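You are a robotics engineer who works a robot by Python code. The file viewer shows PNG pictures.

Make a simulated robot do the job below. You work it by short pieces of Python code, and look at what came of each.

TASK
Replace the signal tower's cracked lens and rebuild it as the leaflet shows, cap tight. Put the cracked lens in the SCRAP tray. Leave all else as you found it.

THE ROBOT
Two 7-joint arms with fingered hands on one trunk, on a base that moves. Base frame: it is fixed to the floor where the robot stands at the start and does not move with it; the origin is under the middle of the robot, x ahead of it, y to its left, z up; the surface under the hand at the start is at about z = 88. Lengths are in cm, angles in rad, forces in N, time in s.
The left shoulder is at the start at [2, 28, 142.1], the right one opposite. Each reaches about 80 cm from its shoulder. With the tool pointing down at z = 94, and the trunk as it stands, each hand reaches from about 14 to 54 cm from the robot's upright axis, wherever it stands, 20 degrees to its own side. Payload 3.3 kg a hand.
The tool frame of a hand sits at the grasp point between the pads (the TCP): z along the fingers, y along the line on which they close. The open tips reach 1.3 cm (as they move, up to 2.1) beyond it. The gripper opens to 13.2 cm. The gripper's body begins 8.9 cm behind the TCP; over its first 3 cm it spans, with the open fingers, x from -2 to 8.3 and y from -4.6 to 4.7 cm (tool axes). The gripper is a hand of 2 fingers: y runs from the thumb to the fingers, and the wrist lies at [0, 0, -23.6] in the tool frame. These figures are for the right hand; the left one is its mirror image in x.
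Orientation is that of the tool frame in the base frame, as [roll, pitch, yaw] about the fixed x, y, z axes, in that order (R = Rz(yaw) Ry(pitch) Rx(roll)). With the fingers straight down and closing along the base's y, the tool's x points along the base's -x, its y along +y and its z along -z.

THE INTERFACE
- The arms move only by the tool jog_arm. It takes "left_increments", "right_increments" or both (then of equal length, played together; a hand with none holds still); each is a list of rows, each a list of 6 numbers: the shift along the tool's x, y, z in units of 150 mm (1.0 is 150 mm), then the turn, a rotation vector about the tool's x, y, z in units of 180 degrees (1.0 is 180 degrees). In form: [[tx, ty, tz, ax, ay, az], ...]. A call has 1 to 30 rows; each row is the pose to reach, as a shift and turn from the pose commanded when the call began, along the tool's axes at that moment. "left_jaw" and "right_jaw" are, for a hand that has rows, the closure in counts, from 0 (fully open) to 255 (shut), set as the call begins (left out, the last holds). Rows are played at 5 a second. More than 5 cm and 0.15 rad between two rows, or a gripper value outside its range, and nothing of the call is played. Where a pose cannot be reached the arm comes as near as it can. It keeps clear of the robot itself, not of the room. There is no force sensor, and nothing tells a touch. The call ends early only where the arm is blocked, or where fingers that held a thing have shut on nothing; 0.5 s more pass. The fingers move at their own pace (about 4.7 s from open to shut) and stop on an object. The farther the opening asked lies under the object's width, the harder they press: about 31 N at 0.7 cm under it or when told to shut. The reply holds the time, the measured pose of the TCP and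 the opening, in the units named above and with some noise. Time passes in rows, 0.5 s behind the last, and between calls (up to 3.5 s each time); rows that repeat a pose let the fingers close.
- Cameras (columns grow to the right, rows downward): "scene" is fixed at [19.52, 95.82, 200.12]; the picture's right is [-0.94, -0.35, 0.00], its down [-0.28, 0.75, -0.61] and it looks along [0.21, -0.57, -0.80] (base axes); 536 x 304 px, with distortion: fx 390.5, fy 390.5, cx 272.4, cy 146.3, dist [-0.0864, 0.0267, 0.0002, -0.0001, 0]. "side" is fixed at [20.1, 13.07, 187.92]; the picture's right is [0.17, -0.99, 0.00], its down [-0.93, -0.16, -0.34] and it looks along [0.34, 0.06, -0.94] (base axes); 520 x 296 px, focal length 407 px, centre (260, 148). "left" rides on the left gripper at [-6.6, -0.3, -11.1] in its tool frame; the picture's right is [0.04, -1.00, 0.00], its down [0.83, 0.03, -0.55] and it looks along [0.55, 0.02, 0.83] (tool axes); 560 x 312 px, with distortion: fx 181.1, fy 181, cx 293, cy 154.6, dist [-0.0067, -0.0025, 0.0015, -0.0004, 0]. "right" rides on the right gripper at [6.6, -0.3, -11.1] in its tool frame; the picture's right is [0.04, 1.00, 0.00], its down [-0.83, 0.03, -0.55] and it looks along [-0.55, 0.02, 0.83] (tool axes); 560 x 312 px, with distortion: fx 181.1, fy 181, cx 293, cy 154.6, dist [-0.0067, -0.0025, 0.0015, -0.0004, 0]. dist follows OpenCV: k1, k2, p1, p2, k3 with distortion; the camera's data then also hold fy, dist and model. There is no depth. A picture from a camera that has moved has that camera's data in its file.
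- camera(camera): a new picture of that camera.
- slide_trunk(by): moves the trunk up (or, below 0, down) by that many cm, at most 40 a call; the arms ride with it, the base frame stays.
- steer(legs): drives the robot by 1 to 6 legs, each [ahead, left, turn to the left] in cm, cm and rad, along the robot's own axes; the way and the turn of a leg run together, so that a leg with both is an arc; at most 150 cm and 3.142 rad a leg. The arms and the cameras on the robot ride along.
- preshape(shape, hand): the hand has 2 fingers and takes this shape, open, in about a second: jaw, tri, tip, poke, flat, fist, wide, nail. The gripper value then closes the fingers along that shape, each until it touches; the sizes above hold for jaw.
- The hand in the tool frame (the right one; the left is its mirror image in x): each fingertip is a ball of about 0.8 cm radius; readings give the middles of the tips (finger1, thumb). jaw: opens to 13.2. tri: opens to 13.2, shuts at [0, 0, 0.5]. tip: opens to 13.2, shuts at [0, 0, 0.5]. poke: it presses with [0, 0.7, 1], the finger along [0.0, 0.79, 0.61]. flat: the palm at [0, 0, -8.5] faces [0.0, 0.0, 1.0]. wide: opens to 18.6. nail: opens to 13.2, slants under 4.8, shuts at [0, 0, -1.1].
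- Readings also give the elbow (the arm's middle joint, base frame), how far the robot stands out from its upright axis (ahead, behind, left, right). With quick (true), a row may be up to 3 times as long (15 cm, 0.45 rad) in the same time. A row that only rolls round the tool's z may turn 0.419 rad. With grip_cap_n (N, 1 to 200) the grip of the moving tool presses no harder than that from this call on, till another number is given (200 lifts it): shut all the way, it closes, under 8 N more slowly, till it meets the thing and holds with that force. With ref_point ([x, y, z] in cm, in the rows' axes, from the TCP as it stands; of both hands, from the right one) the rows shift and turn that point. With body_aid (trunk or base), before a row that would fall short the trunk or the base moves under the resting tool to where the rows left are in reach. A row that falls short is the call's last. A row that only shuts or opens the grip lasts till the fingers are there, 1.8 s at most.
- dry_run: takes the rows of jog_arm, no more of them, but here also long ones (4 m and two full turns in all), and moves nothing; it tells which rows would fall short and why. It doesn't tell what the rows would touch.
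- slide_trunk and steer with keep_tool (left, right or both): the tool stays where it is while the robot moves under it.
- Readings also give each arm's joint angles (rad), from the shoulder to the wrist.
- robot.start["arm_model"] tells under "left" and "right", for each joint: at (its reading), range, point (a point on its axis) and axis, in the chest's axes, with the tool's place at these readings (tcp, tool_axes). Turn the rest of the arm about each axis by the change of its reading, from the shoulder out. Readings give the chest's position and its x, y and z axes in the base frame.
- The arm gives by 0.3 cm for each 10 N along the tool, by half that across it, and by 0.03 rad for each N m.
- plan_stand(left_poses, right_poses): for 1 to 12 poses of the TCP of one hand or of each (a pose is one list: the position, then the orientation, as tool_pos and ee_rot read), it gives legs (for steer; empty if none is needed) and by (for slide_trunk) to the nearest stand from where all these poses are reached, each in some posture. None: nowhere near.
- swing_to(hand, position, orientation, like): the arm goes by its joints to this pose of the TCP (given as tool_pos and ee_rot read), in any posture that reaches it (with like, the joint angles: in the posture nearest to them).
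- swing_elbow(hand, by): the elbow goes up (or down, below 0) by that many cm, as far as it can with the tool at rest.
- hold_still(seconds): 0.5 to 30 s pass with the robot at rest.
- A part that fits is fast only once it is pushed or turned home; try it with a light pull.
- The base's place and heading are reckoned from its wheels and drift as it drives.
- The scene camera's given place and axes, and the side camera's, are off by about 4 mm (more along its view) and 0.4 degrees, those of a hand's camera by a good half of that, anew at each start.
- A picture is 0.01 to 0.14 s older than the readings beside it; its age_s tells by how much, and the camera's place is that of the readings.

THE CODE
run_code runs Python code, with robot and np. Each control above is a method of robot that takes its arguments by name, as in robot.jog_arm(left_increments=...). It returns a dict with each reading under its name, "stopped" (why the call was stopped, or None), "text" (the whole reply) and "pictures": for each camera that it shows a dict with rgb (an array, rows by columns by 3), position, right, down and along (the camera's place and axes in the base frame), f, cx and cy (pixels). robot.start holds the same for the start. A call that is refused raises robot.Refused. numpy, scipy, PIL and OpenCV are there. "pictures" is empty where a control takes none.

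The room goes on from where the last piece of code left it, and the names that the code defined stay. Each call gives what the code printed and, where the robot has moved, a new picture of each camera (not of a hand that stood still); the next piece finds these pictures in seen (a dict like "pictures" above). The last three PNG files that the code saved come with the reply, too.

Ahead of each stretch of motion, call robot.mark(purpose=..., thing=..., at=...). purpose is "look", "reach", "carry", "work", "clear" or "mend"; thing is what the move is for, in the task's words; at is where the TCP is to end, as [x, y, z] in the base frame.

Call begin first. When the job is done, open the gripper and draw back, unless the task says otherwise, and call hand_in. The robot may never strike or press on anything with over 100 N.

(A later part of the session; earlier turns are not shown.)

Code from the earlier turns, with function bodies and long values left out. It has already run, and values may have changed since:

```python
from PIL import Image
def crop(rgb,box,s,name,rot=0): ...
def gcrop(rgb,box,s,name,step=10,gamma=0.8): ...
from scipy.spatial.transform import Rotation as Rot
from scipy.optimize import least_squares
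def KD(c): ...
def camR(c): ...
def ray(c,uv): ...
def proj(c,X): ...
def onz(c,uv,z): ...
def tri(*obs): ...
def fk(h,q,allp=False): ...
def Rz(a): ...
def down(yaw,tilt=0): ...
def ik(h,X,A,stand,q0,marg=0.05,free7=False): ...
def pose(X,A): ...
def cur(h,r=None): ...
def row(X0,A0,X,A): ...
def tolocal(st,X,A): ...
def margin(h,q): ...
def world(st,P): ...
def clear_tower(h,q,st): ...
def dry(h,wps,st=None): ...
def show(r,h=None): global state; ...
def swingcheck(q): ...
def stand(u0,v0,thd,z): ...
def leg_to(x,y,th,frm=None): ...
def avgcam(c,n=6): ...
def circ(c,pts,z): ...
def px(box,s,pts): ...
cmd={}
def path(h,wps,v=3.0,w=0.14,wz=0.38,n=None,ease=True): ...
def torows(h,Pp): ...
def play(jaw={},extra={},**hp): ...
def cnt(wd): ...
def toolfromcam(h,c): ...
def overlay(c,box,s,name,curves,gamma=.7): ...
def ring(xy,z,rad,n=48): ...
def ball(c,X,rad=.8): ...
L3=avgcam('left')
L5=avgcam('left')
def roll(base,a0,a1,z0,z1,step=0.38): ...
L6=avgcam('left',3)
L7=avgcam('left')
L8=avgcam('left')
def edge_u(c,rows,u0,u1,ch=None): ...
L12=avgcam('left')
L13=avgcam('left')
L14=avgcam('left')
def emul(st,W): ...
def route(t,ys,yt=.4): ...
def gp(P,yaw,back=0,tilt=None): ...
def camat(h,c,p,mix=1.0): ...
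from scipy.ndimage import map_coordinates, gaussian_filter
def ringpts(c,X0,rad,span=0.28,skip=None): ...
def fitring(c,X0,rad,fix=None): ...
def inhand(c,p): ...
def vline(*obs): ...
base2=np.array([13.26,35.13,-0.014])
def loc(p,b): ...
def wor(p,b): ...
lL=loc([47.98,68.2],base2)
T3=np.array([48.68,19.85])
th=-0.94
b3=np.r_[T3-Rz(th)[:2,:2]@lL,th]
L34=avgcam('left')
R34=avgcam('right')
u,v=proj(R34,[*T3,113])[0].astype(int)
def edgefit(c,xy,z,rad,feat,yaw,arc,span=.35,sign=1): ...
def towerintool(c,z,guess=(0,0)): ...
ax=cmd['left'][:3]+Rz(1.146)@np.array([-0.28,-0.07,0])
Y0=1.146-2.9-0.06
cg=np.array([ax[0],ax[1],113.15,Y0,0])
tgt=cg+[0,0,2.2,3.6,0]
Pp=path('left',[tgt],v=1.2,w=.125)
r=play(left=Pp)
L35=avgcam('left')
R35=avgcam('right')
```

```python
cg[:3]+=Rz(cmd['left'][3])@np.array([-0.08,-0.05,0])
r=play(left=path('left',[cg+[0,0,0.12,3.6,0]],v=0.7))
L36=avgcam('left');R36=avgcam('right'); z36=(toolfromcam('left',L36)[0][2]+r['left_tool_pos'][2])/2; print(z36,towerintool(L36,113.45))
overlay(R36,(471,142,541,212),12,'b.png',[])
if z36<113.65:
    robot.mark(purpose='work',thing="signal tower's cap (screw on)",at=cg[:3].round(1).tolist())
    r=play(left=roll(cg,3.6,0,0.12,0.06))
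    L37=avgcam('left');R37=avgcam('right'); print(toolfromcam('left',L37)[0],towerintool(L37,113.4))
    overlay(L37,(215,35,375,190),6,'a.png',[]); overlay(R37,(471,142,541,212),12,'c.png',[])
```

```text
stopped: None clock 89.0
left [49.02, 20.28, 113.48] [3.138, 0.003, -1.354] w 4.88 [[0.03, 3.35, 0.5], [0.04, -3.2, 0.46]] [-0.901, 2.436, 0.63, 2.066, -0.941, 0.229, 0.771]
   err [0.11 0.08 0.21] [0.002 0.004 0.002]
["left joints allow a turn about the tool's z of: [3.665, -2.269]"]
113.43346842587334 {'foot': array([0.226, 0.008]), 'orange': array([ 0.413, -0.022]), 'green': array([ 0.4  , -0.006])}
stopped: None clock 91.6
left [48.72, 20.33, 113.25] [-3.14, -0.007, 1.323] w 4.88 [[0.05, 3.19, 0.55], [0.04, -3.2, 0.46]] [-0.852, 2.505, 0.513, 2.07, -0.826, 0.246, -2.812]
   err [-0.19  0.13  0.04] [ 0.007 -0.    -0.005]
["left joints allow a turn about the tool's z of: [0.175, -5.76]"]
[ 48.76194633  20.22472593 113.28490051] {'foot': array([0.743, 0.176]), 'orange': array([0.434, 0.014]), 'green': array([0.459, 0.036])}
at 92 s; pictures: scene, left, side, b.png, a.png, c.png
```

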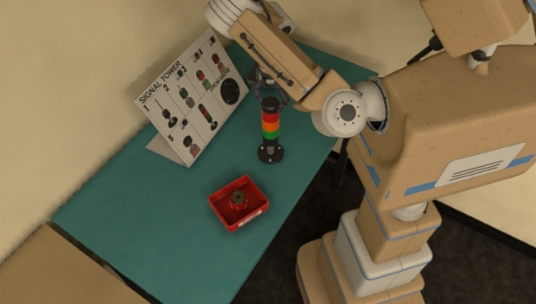

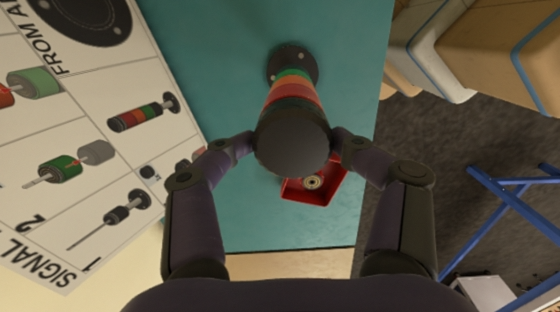

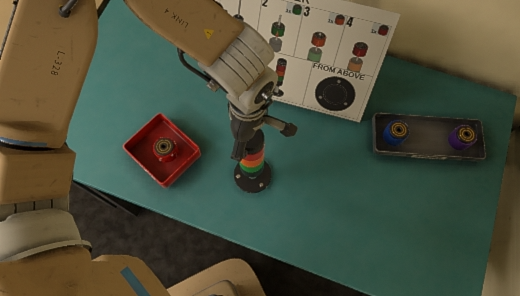

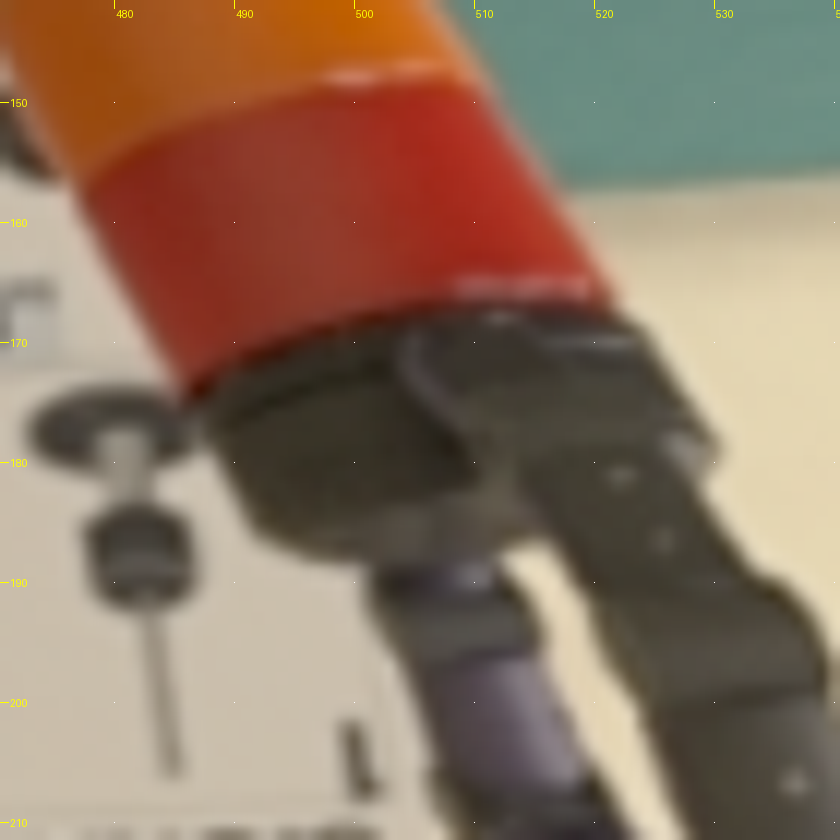

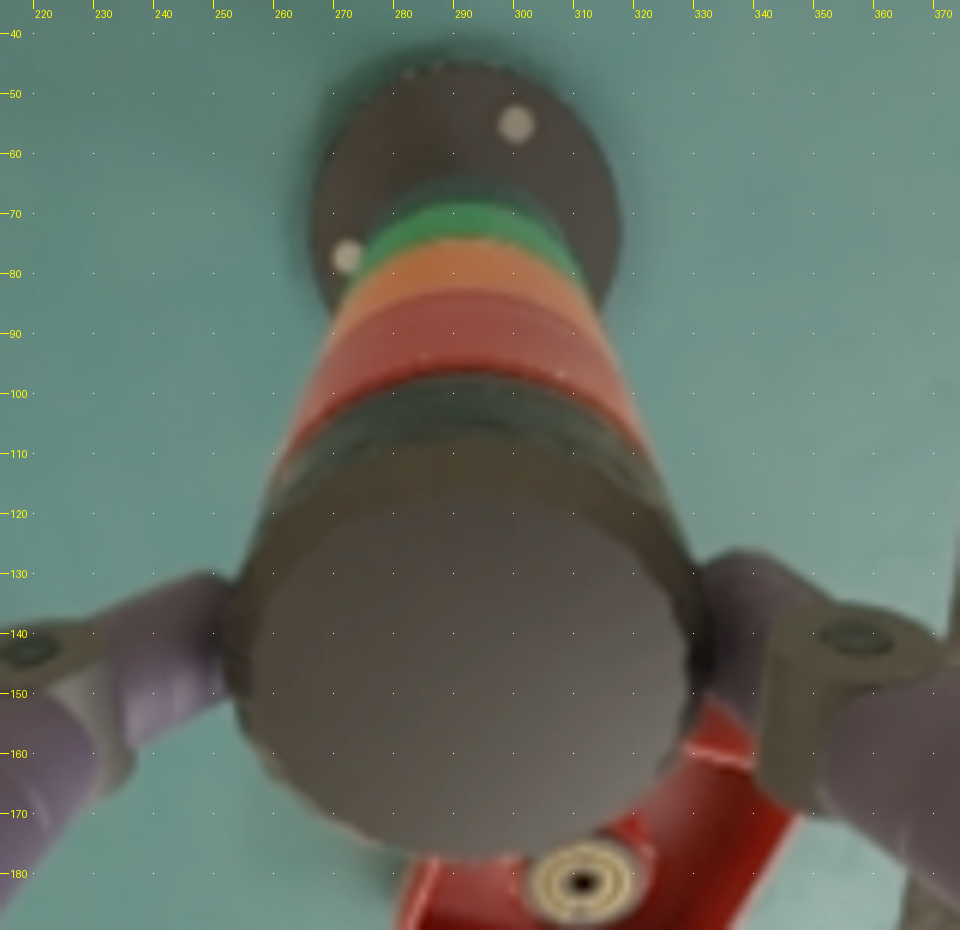

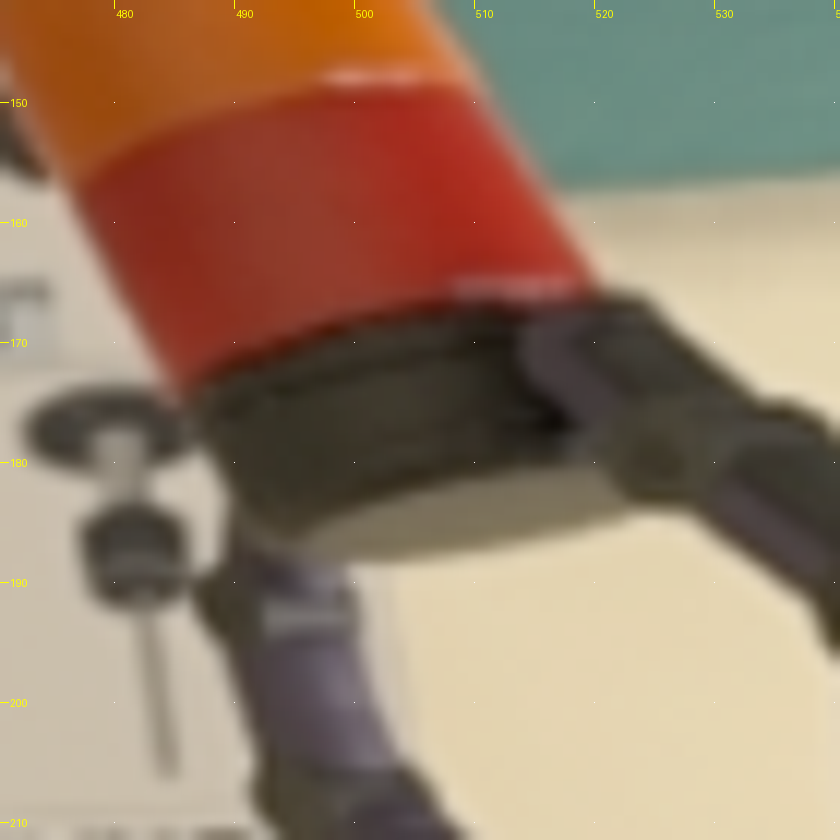

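```python
def edge_v(c,cols,v0,v1,ch):
    a=c['rgb'].astype(float)[v0:v1,cols[0]:cols[1]].mean(1)@np.array(ch); g=np.abs(np.diff(a)); g=np.maximum(g-.15*g.max(),0); return (g*(np.arange(len(g))+.5+v0)).sum()/g.sum()
def caph(c): return round(edge_v(c,(503,513),184,193,[.33,.33,.33])-edge_v(c,(484,494),145,158,[0,1,0]),2)
print('h',caph(R37))
def regrip(z):
    robot.mark(purpose='work',thing="signal tower's cap (new grip to go on screwing)",at=cg[:3].round(1).tolist())
    a0=cmd['left'][3]-cg[3]; z0=cmd['left'][2]-cg[2]
    r=play(left=[cmd['left']],jaw={'left':cnt(6.8)})
    r=play(left=roll(cg,a0,5.7,z0,z))
    r=play(left=[cmd['left']],jaw={'left':cnt(4.2)})
    robot.mark(purpose='work',thing="signal tower's cap (screw on)",at=cg[:3].round(1).tolist())
regrip(0.22)
L38a=avgcam('left',4)
r=play(left=roll(cg,5.7,0,0.15,0.03))
L38=avgcam('left');R38=avgcam('right'); print(toolfromcam('left',L38)[0],'h',caph(R38))
overlay(L38,(215,35,375,190),6,'a.png',[]); overlay(R38,(471,142,541,212),12,'c.png',[])
```

```text
h 37.02
stopped: None clock 92.7
left [48.95, 20.28, 113.28] [-3.14, -0.004, 1.327] w 6.78 [[-0.09, 4.25, 0.52], [0.05, -4.22, 0.32]] [-0.85, 2.503, 0.513, 2.073, -0.826, 0.244, -2.806]
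   err [0.04 0.08 0.07] [ 0.004  0.001 -0.001]
["left joints allow a turn about the tool's z of: [0.175, -5.76]"]
stopped: None clock 96.4
left [48.9, 20.33, 113.36] [-3.134, 0.003, 0.743] w 6.78 [[-0.09, 4.25, 0.52], [-0.04, -4.23, 0.46]] [-1.011, 2.346, 0.826, 2.049, -1.112, 0.199, 2.829]
   err [-0.01  0.13 -0.01] [ 0.004  0.007 -0.001]
["left joints allow a turn about the tool's z of: [5.76, -0.175]"]
stopped: None clock 97.5
left [48.81, 20.15, 113.29] [-3.138, -0.004, 0.743] w 4.84 [[-0.02, 3.17, 0.41], [0.01, -3.22, 0.33]] [-1.012, 2.354, 0.827, 2.053, -1.112, 0.194, 2.836]
   err [-0.1  -0.05 -0.08] [ 0.005 -0.001 -0.001]
["left joints allow a turn about the tool's z of: [5.76, -0.175]"]
stopped: None clock 101.1
left [48.86, 20.15, 113.26] [-3.141, -0.004, 1.325] w 4.84 [[0.03, 3.23, 0.55], [0.01, -3.22, 0.33]] [-0.876, 2.475, 0.565, 2.072, -0.878, 0.232, -2.815]
   err [-0.05 -0.05  0.08] [ 0.004 -0.    -0.003]
["left joints allow a turn about the tool's z of: [0.175, -5.76]"]
[ 48.82594212  20.21601917 113.13980743] h 36.57
at 101 s; pictures: scene, side, a.png, c.png
```

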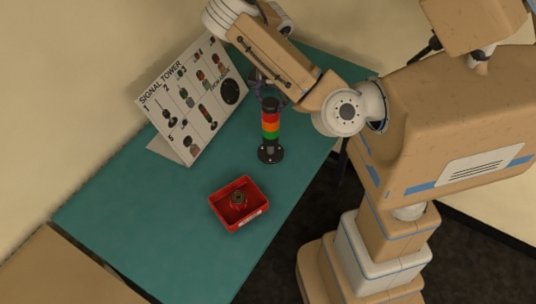

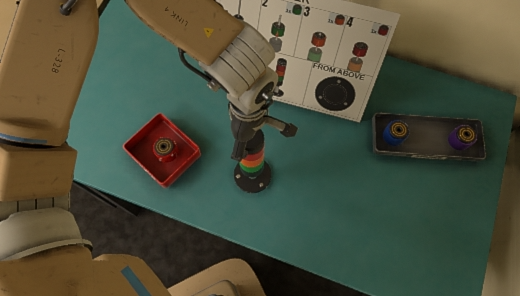

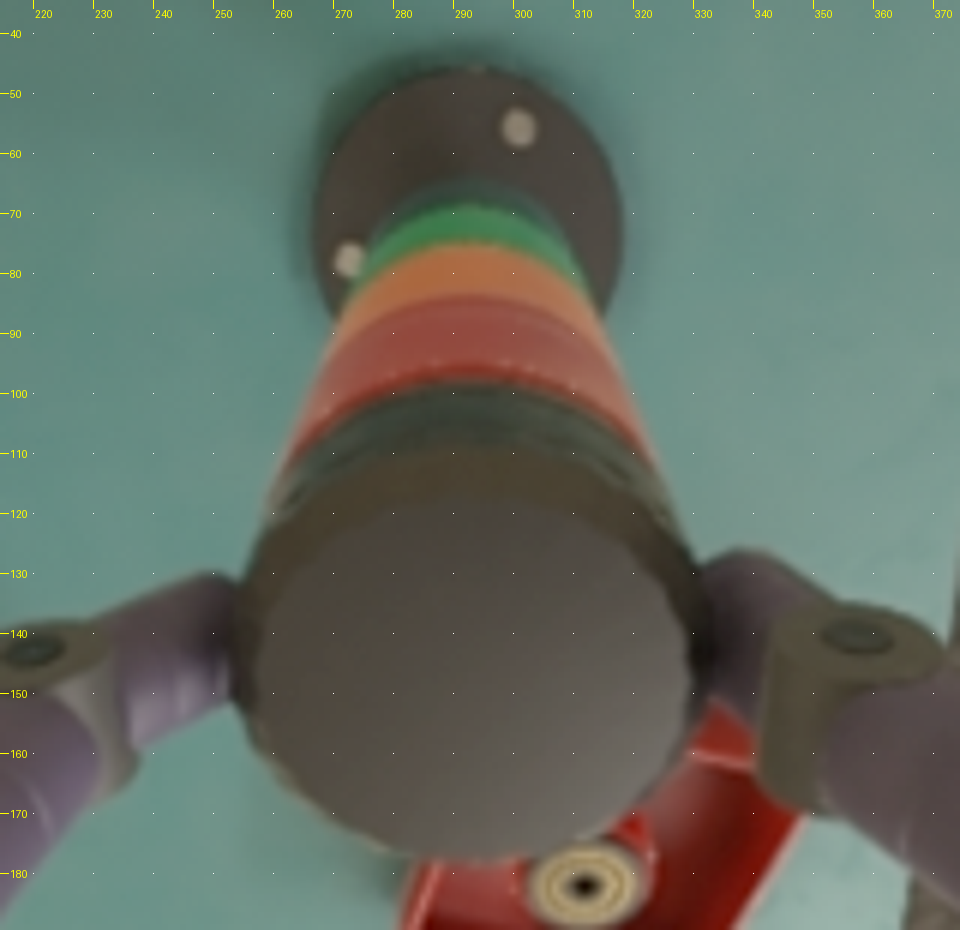

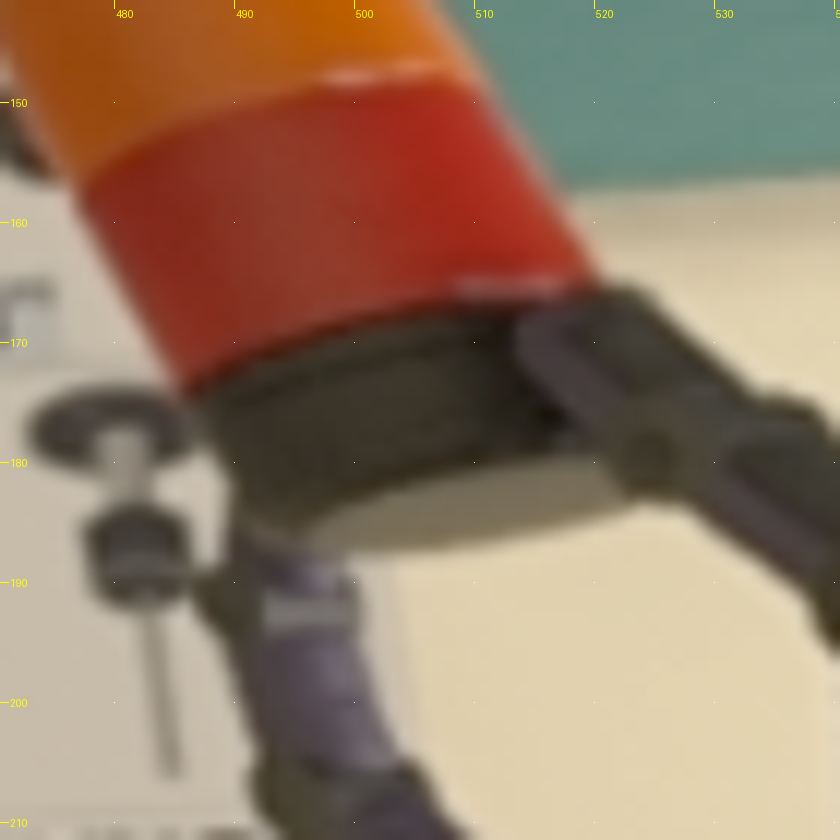

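```python
regrip(0.15)
r=play(left=roll(cg,5.7,0,0.10,-0.02))
L39=avgcam('left');R39=avgcam('right'); print(toolfromcam('left',L39)[0],'h',caph(R39))
overlay(L39,(215,35,375,190),6,'a.png',[]); overlay(R39,(471,142,541,212),12,'c.png',[])
```

```text
stopped: None clock 102.1
left [48.76, 20.23, 113.31] [-3.14, -0.004, 1.328] w 6.79 [[-0.04, 4.24, 0.54], [0.01, -4.32, 0.39]] [-0.874, 2.473, 0.565, 2.072, -0.878, 0.234, -2.813]
   err [-0.15  0.03  0.13] [0.004 0.001 0.   ]
["left joints allow a turn about the tool's z of: [0.175, -5.76]"]
stopped: None clock 105.7
left [48.91, 20.31, 113.34] [-3.135, -0.001, 0.747] w 6.82 [[-0.04, 4.24, 0.54], [0.01, -4.32, 0.39]] [-1.038, 2.335, 0.871, 2.047, -1.147, 0.19, 2.829]
   err [-0.    0.11  0.04] [0.006 0.004 0.003]
["left joints allow a turn about the tool's z of: [5.76, -0.175]"]
stopped: None clock 106.8
left [48.73, 20.32, 113.32] [-3.138, -0.001, 0.742] w 4.85 [[0.07, 3.19, 0.51], [-0.04, -3.14, 0.45]] [-1.04, 2.335, 0.869, 2.047, -1.145, 0.187, 2.826]
   err [-0.18  0.12  0.02] [ 0.003  0.002 -0.002]
["left joints allow a turn about the tool's z of: [5.76, -0.175]"]
stopped: None clock 110.4
left [48.8, 20.24, 113.1] [-3.139, 0.0, 1.326] w 4.84 [[0.07, 3.19, 0.51], [-0.04, -3.14, 0.45]] [-0.853, 2.494, 0.52, 2.075, -0.833, 0.239, -2.81]
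   err [-0.11  0.04 -0.03] [ 0.001  0.003 -0.002]
["left joints allow a turn about the tool's z of: [0.175, -5.76]"]
[ 48.81608324  20.31572185 113.09134158] h 35.91
at 110 s; pictures: scene, side, a.png, c.png
```

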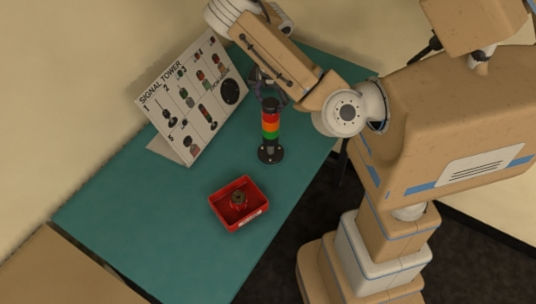

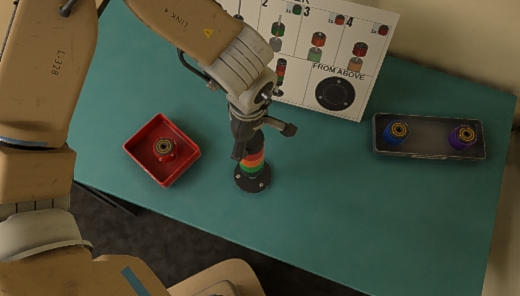

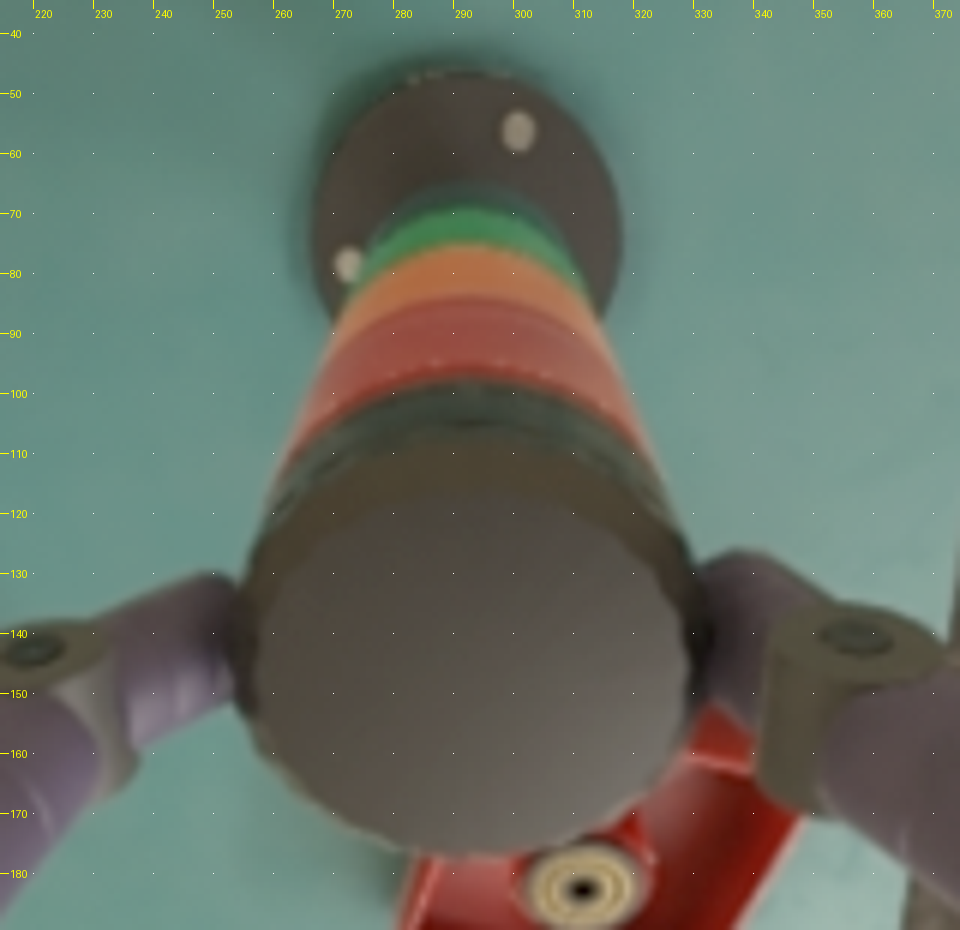

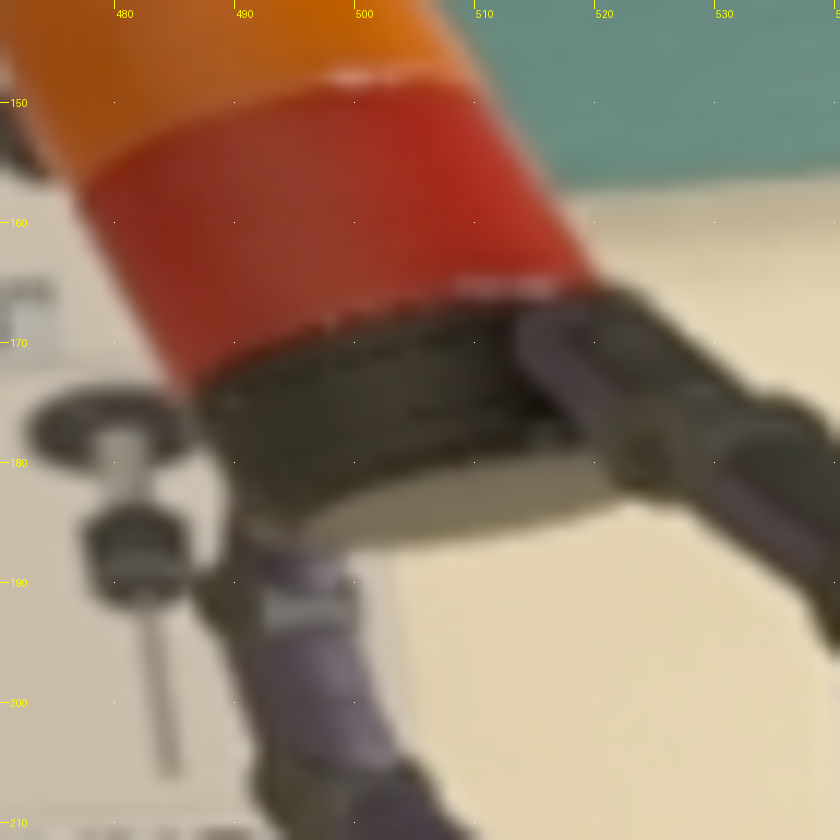

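```python
regrip(0.05)
r=play(left=roll(cg,5.7,2.7,0.03,-0.03))
L40=avgcam('left');R40=avgcam('right'); print(toolfromcam('left',L40)[0],'h',caph(R40))
def unwrap(c,ctr=(0.2,0)):
    cc=camat('left',c,np.array([0,0,0,0,0.])); a=np.linspace(-np.pi,np.pi,720,endpoint=False); g=c['rgb'].astype(float).mean(2); rows=[]
    for rr in np.linspace(2.1,3.0,40):
        uv=proj(cc,np.c_[ctr[0]+rr*np.cos(a),ctr[1]+rr*np.sin(a),np.full(720,0.95)]); rows.append(map_coordinates(g,[uv[:,1],uv[:,0]],order=3))
    return np.array(rows)
def strip(cs,name):
    im=np.vstack([np.vstack([np.clip((unwrap(c)-15)*3,0,255),np.full((3,720),255)]) for c in cs]).astype(np.uint8); Image.fromarray(im).resize((1440,im.shape[0]*2)).save(name)
strip([L13,L36,L37,L38a,L38,L39,L40],'b.png')
overlay(L40,(215,35,375,190),6,'a.png',[]); overlay(R40,(471,142,541,212),12,'c.png',[])
```

```text
stopped: None clock 111.4
left [48.81, 20.22, 113.05] [-3.137, 0.0, 1.328] w 6.8 [[0.0, 4.17, 0.52], [-0.01, -4.29, 0.48]] [-0.855, 2.494, 0.52, 2.075, -0.831, 0.239, -2.808]
   err [-0.1   0.02 -0.08] [0.001 0.004 0.   ]
["left joints allow a turn about the tool's z of: [0.175, -5.76]"]
stopped: None clock 115.0
left [48.82, 20.15, 113.18] [-3.136, 0.0, 0.745] w 6.84 [[0.0, 4.17, 0.52], [0.04, -4.33, 0.47]] [-1.023, 2.344, 0.841, 2.053, -1.122, 0.19, 2.834]
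   err [-0.09 -0.05 -0.02] [0.004 0.004 0.001]
["left joints allow a turn about the tool's z of: [5.76, -0.175]"]
stopped: None clock 116.6
left [48.83, 20.25, 113.14] [-3.134, 0.001, 0.744] w 4.82 [[-0.03, 3.26, 0.54], [-0.02, -3.17, 0.45]] [-1.025, 2.346, 0.84, 2.051, -1.121, 0.19, 2.831]
   err [-0.08  0.05 -0.06] [ 0.005  0.006 -0.   ]
["left joints allow a turn about the tool's z of: [5.76, -0.175]"]
stopped: None clock 118.9
left [48.88, 20.2, 113.12] [3.139, -0.001, -2.253] w 4.82 [[-0.03, 3.26, 0.54], [-0.01, -3.05, 0.45]] [-0.892, 2.45, 0.602, 2.066, -0.913, 0.23, -0.124]
   err [-0.03  0.    0.  ] [0.001 0.003 0.003]
["left joints allow a turn about the tool's z of: [2.793, -3.142]"]
[ 48.85644947  20.19762143 113.2301276 ] h 35.66
at 119 s; pictures: scene, left, side, b.png, a.png, c.png
```

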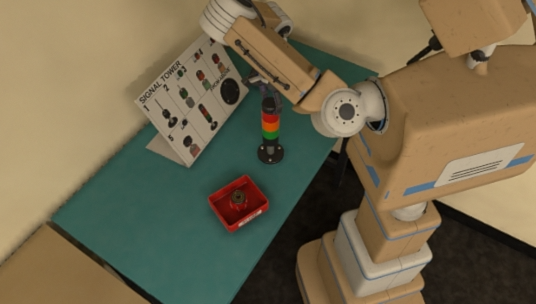

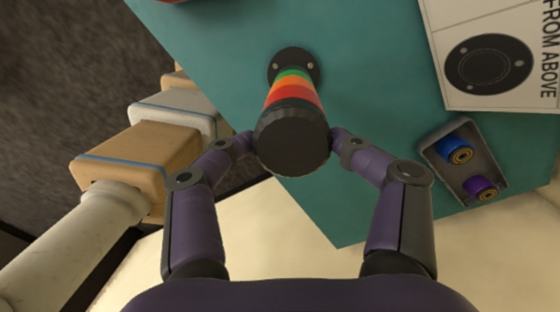

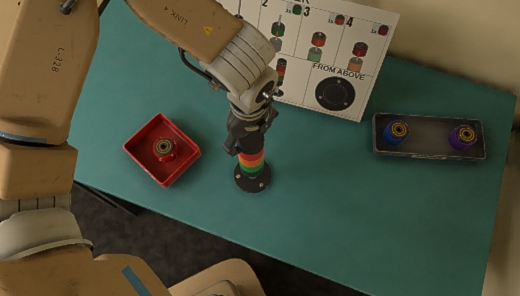

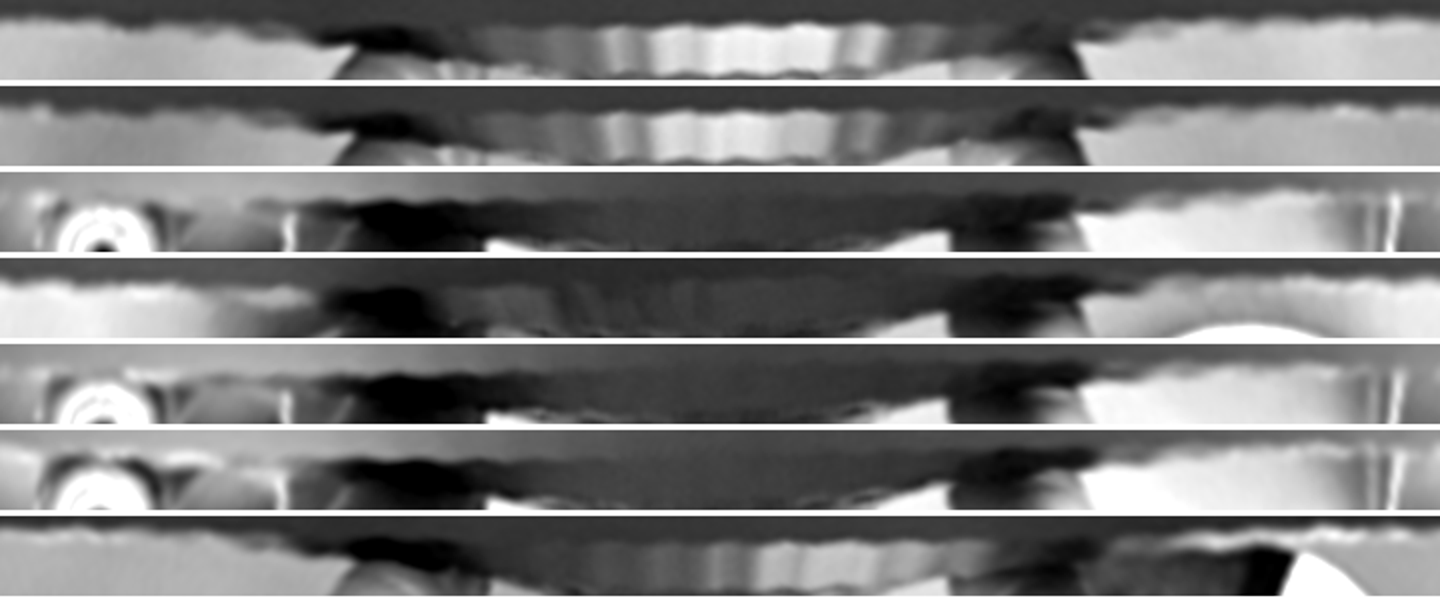

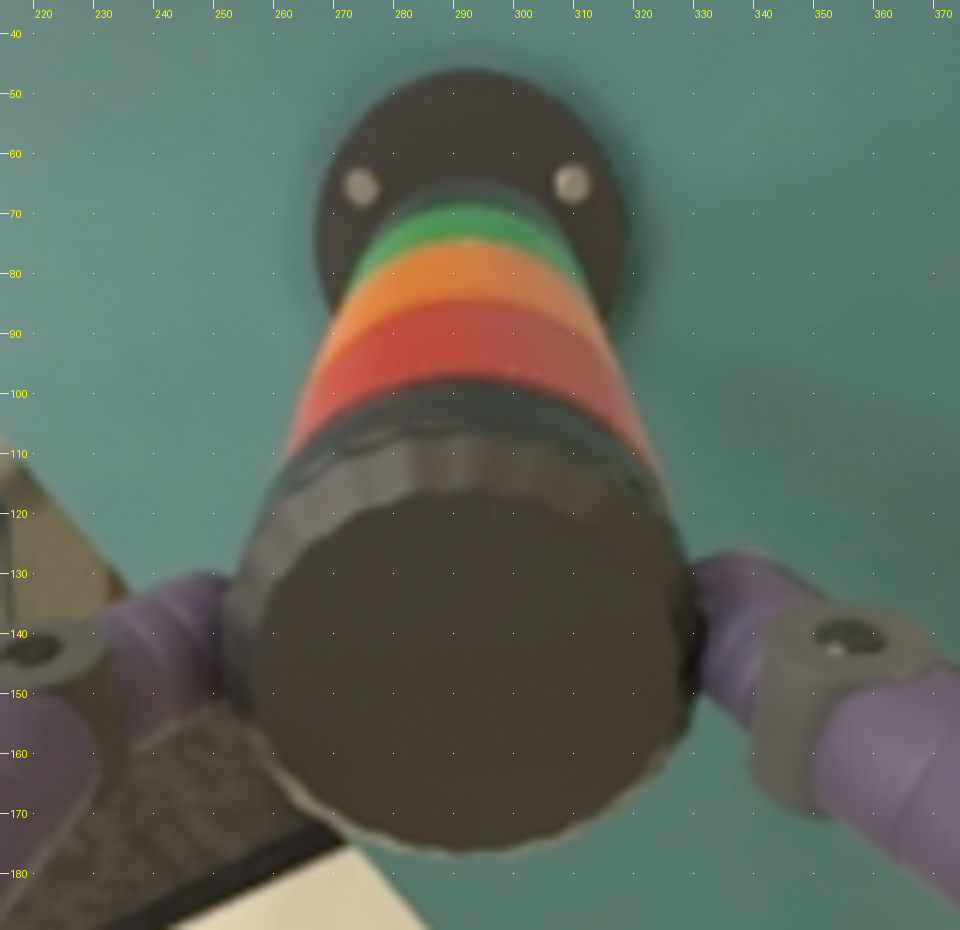

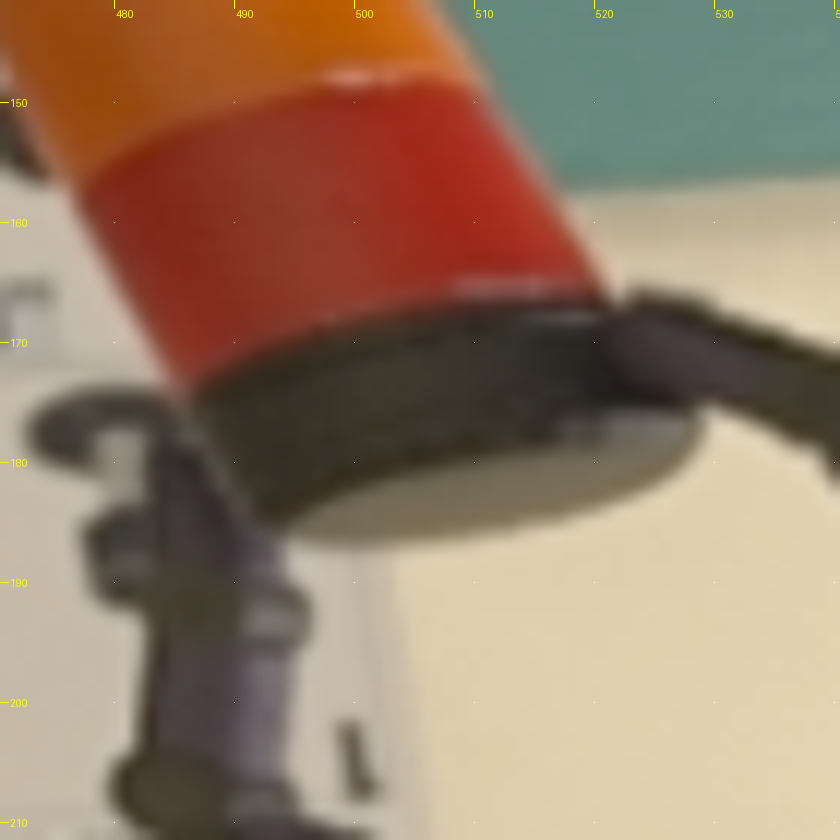

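```python
LL=[L40]; a=2.7
def lag(r):
    X,A=cur('left',r); return Rot.from_matrix(A@down(*cmd['left'][3:]).T).as_rotvec()[2]
for st_ in (0.65,0.39,0.39,0.39,0.39,0.39):
    n=3 if st_>.5 else 2
    r=play(left=[cg+[0,0,-0.05,a-st_*(i+1)/n,0] for i in range(n)]); a-=st_
    lg=lag(r); print('a',round(a,2),'lag',round(lg,4))
    if lg>0.010 or r['stopped']: break
LL.append(avgcam('left')); R41=avgcam('right'); print('h',caph(R41))
strip(LL,'b.png')
overlay(LL[-1],(215,35,375,190),6,'a.png',[]); overlay(R41,(471,142,541,212),12,'c.png',[])
```

```text
stopped: None clock 119.8
left [48.83, 20.2, 113.12] [3.138, -0.004, -2.905] w 4.82 [[-0.03, 3.26, 0.54], [-0.01, -3.05, 0.45]] [-0.895, 2.449, 0.606, 2.066, -0.915, 0.23, -0.775]
   err [-0.08  0.    0.02] [0.003 0.005 0.001]
["left joints allow a turn about the tool's z of: [2.269, -3.84]"]
a 2.05 lag 0.0006
stopped: None clock 120.6
left [48.74, 20.22, 113.01] [3.139, -0.008, 2.993] w 4.82 [[-0.03, 3.26, 0.54], [-0.01, -3.05, 0.45]] [-0.876, 2.471, 0.564, 2.065, -0.874, 0.239, -1.157]
   err [-0.17  0.02 -0.09] [0.004 0.008 0.005]
["left joints allow a turn about the tool's z of: [1.745, -4.189]"]
a 1.66 lag 0.0054
stopped: None clock 121.3
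left [48.73, 20.24, 113.01] [3.141, -0.006, 2.599] w 4.82 [[-0.03, 3.26, 0.54], [-0.04, -3.24, 0.33]] [-0.901, 2.447, 0.611, 2.065, -0.918, 0.229, -1.557]
   err [-0.18  0.04 -0.09] [0.004 0.005 0.001]
["left joints allow a turn about the tool's z of: [1.396, -4.538]"]
a 1.27 lag 0.0014
stopped: None clock 122.1
left [48.71, 20.27, 113.01] [-3.139, -0.006, 2.213] w 4.82 [[-0.03, 3.26, 0.54], [-0.04, -3.24, 0.33]] [-0.88, 2.468, 0.567, 2.068, -0.878, 0.234, -1.934]
   err [-0.2   0.07 -0.09] [0.003 0.006 0.005]
["left joints allow a turn about the tool's z of: [1.047, -4.887]"]
a 0.88 lag 0.0054
stopped: None clock 122.9
left [48.85, 20.18, 113.01] [-3.139, -0.002, 1.833] w 4.82 [[-0.03, 3.26, 0.54], [-0.04, -3.24, 0.33]] [-0.901, 2.442, 0.613, 2.068, -0.923, 0.225, -2.323]
   err [-0.06 -0.02 -0.09] [0.001 0.003 0.015]
["left joints allow a turn about the tool's z of: [0.698, -5.411]"]
a 0.49 lag 0.0154
h 36.55
at 123 s; pictures: scene, left, side, b.png, a.png, c.png
```

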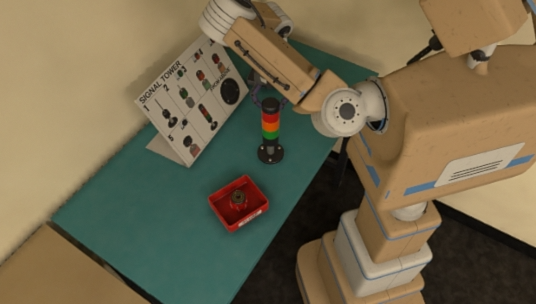

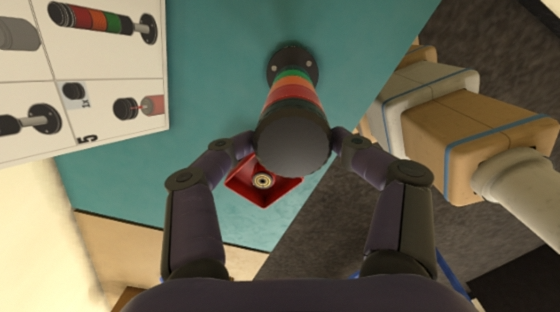

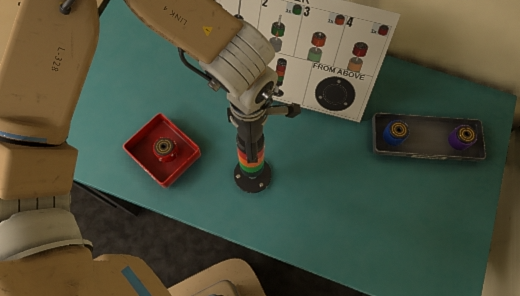

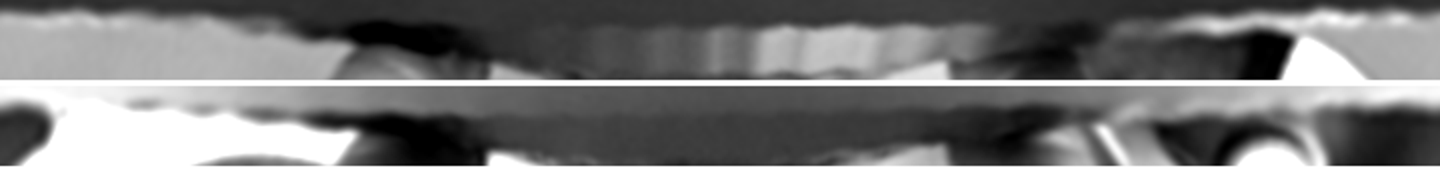

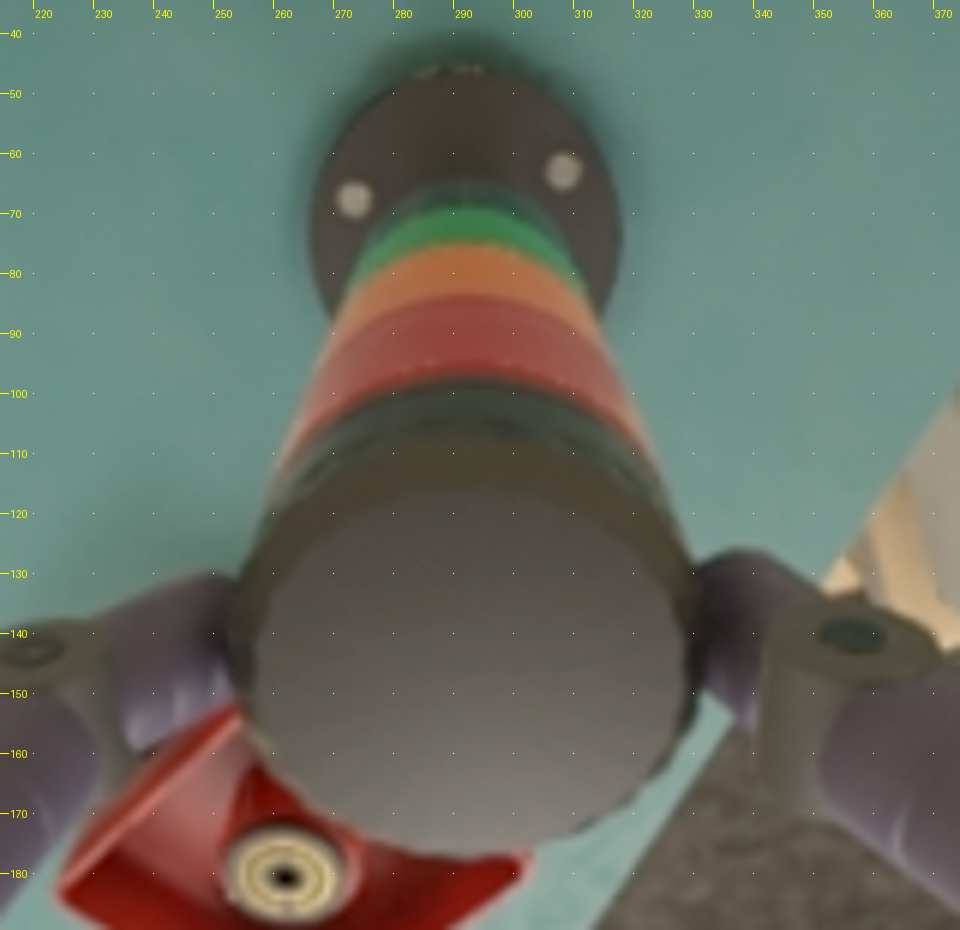

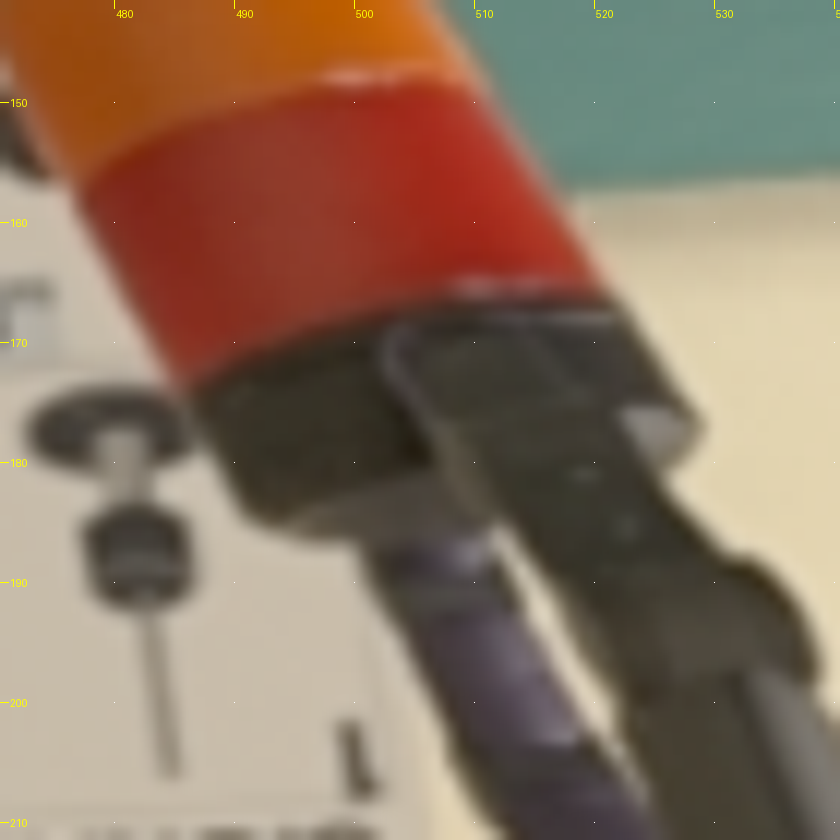

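```python
X,A=toolfromcam('left',LL[-1]); print('lag by cam',Rot.from_matrix(A@down(*cmd['left'][3:]).T).as_rotvec()[2])
r=play(left=[cg+[0,0,-0.05,a-0.07,0],cg+[0,0,-0.05,a-0.14,0]]); a-=0.14
LL.append(avgcam('left')); R42=avgcam('right')
X,A=toolfromcam('left',LL[-1]); print('lag',lag(r),Rot.from_matrix(A@down(*cmd['left'][3:]).T).as_rotvec()[2])
ims=[gcrop(np.clip((c['rgb'].astype(float)-15)*3.2,0,255).astype(np.uint8),(245,90,340,185),7,None,gamma=1) for c in LL[-2:]]
W=Image.new('RGB',(ims[0].width*2,ims[0].height)); W.paste(ims[0],(0,0)); W.paste(ims[1],(ims[0].width,0)); W.save('a.png')
```

```text
lag by cam 0.015251851698301837
stopped: None clock 123.6
left [48.87, 20.19, 113.01] [-3.137, 0.0, 1.692] w 4.82 [[-0.03, 3.26, 0.54], [-0.04, -3.24, 0.33]] [-0.892, 2.447, 0.597, 2.072, -0.908, 0.223, -2.459]
   err [-0.04 -0.01 -0.09] [-0.001  0.005  0.014]
["left joints allow a turn about the tool's z of: [0.524, -5.411]"]
lag 0.01440732108614946 0.015188646356310826
at 124 s; pictures: scene, left, side, a.png
```

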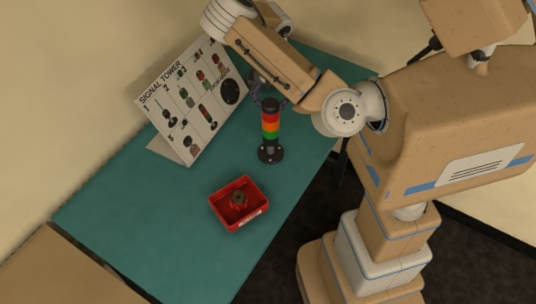

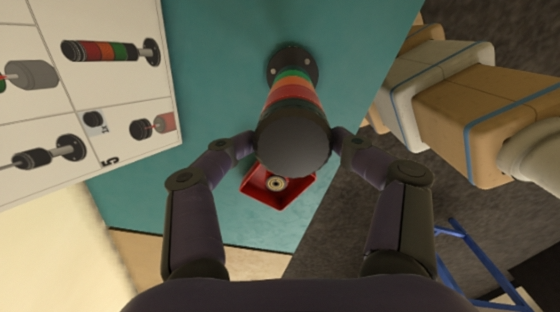

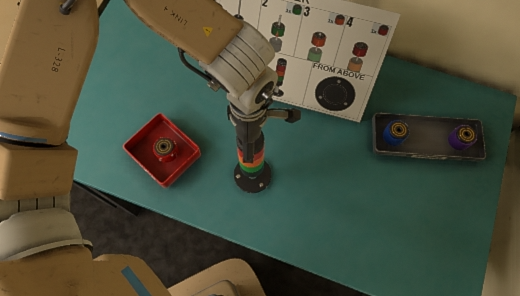

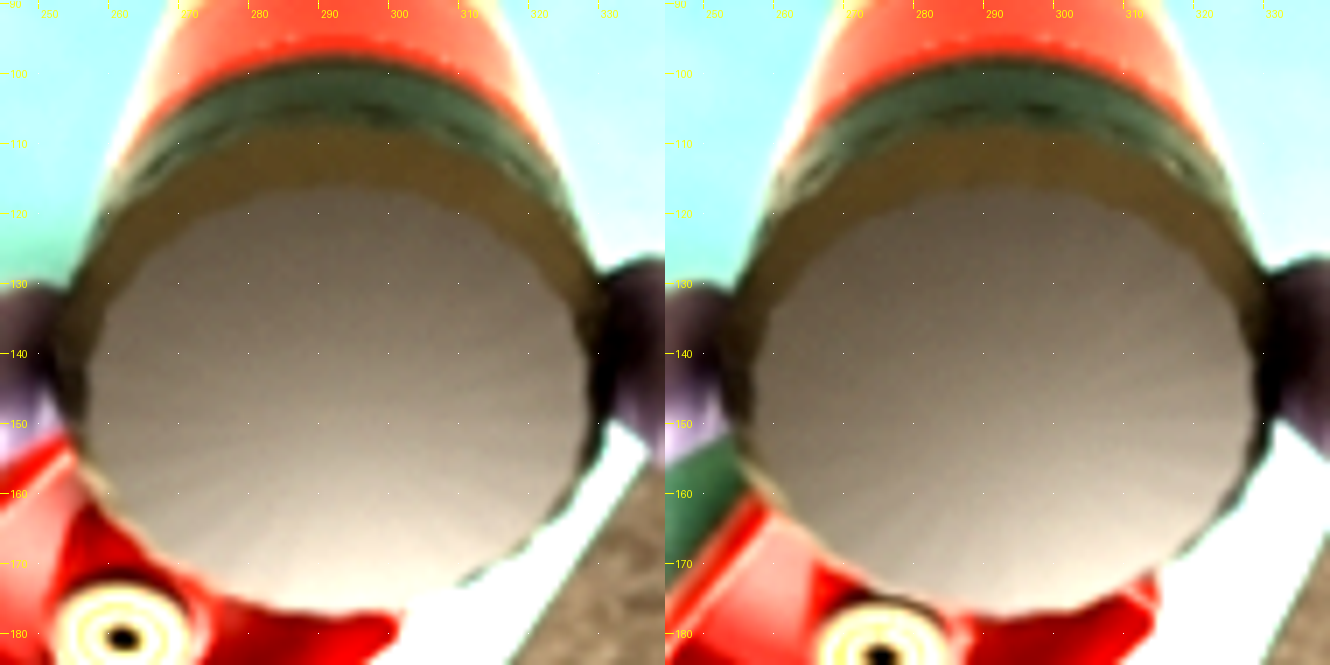

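```python
def knurl(c,plot=False):
    cc=camat('left',c,np.array([0,0,0,0,0.])); im=c['rgb'].astype(float); g=im.mean(2)
    a=np.linspace(-1.05,1.05,241); rs=np.linspace(2.0,3.1,56)
    Z=np.array([map_coordinates(g,proj(cc,np.c_[0.2+rr*np.cos(a),rr*np.sin(a),np.full(len(a),0.95)])[:,::-1].T,order=3) for rr in rs])
    return a,rs,Z
def phase_top(c,N=24):
    # radius of the top face's scalloped edge against angle
    cc=camat('left',c,np.array([0,0,0,0,0.])); im=c['rgb'].astype(float); g=im[...,2]*.7+im[...,1]*.3
    a=np.linspace(-1.3,1.3,200); rs=np.linspace(2.05,2.6,56); R=[]
    for t in a:
        v=np.abs(np.gradient(map_coordinates(g,proj(cc,np.c_[0.2+rs*np.cos(t),rs*np.sin(t),np.full(56,0.95)])[:,::-1].T,order=3))); w=np.maximum(v-.3*v.max(),0); R.append((w*rs).sum()/w.sum())
    R=np.array(R); R-=np.polyval(np.polyfit(a,R,5),a); 
    return {n:(np.mean(R*np.hanning(200)*np.exp(-1j*n*a))*4) for n in (18,20,22,24,26,28,30)}
for nm,c in [('L3',L3),('L5',L5),('L6',L6),('L8',L8),('L37',L37),('L38',L38),('L39',L39),('L40',L40),('a',LL[-2]),('b',LL[-1])]:
    p=phase_top(c); print(nm,[round(abs(v),3) for v in p.values()],'phase20',round(-np.angle(p[20])/20,3),'phase24',round(-np.angle(p[24])/24,3))
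rows=[]
for c in (L3,L5,L40,LL[-2],LL[-1]):
    a_,rs,Z=knurl(c); Z=Z-gaussian_filter(Z,(0,18)); rows+=[np.clip(128+Z*22,0,255),np.full((2,241),255)]
im=np.vstack(rows).astype(np.uint8); Image.fromarray(im).resize((241*5,im.shape[0]*3)).save('a.png')
```

```text
L3 [np.float64(0.002), np.float64(0.003), np.float64(0.012), np.float64(0.021), np.float64(0.015), np.float64(0.003), np.float64(0.002)] phase20 0.004 phase24 0.011
L5 [np.float64(0.003), np.float64(0.004), np.float64(0.001), np.float64(0.01), np.float64(0.013), np.float64(0.009), np.float64(0.008)] phase20 -0.142 phase24 -0.009
L6 [np.float64(0.003), np.float64(0.001), np.float64(0.011), np.float64(0.021), np.float64(0.015), np.float64(0.005), np.float64(0.004)] phase20 0.092 phase24 -0.106
L8 [np.float64(0.014), np.float64(0.015), np.float64(0.013), np.float64(0.016), np.float64(0.021), np.float64(0.013), np.float64(0.007)] phase20 0.013 phase24 0.097
L37 [np.float64(0.002), np.float64(0.003), np.float64(0.012), np.float64(0.018), np.float64(0.009), np.float64(0.002), np.float64(0.004)] phase20 -0.011 phase24 -0.016
L38 [np.float64(0.004), np.float64(0.005), np.float64(0.015), np.float64(0.019), np.float64(0.008), np.float64(0.001), np.float64(0.001)] phase20 -0.034 phase24 0.02
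L39 [np.float64(0.008), np.float64(0.002), np.float64(0.014), np.float64(0.023), np.float64(0.015), np.float64(0.004), np.float64(0.007)] phase20 0.156 phase24 0.093
L40 [np.float64(0.002), np.float64(0.002), np.float64(0.009), np.float64(0.016), np.float64(0.017), np.float64(0.008), np.float64(0.002)] phase20 -0.119 phase24 -0.09
a [np.float64(0.001), np.float64(0.002), np.float64(0.004), np.float64(0.016), np.float64(0.016), np.float64(0.005), np.float64(0.001)] phase20 0.055 phase24 -0.059
b [np.float64(0.004), np.float64(0.003), np.float64(0.007), np.float64(0.014), np.float64(0.012), np.float64(0.005), np.float64(0.002)] phase20 -0.107 phase24 -0.055
at 124 s; pictures: a.png
```

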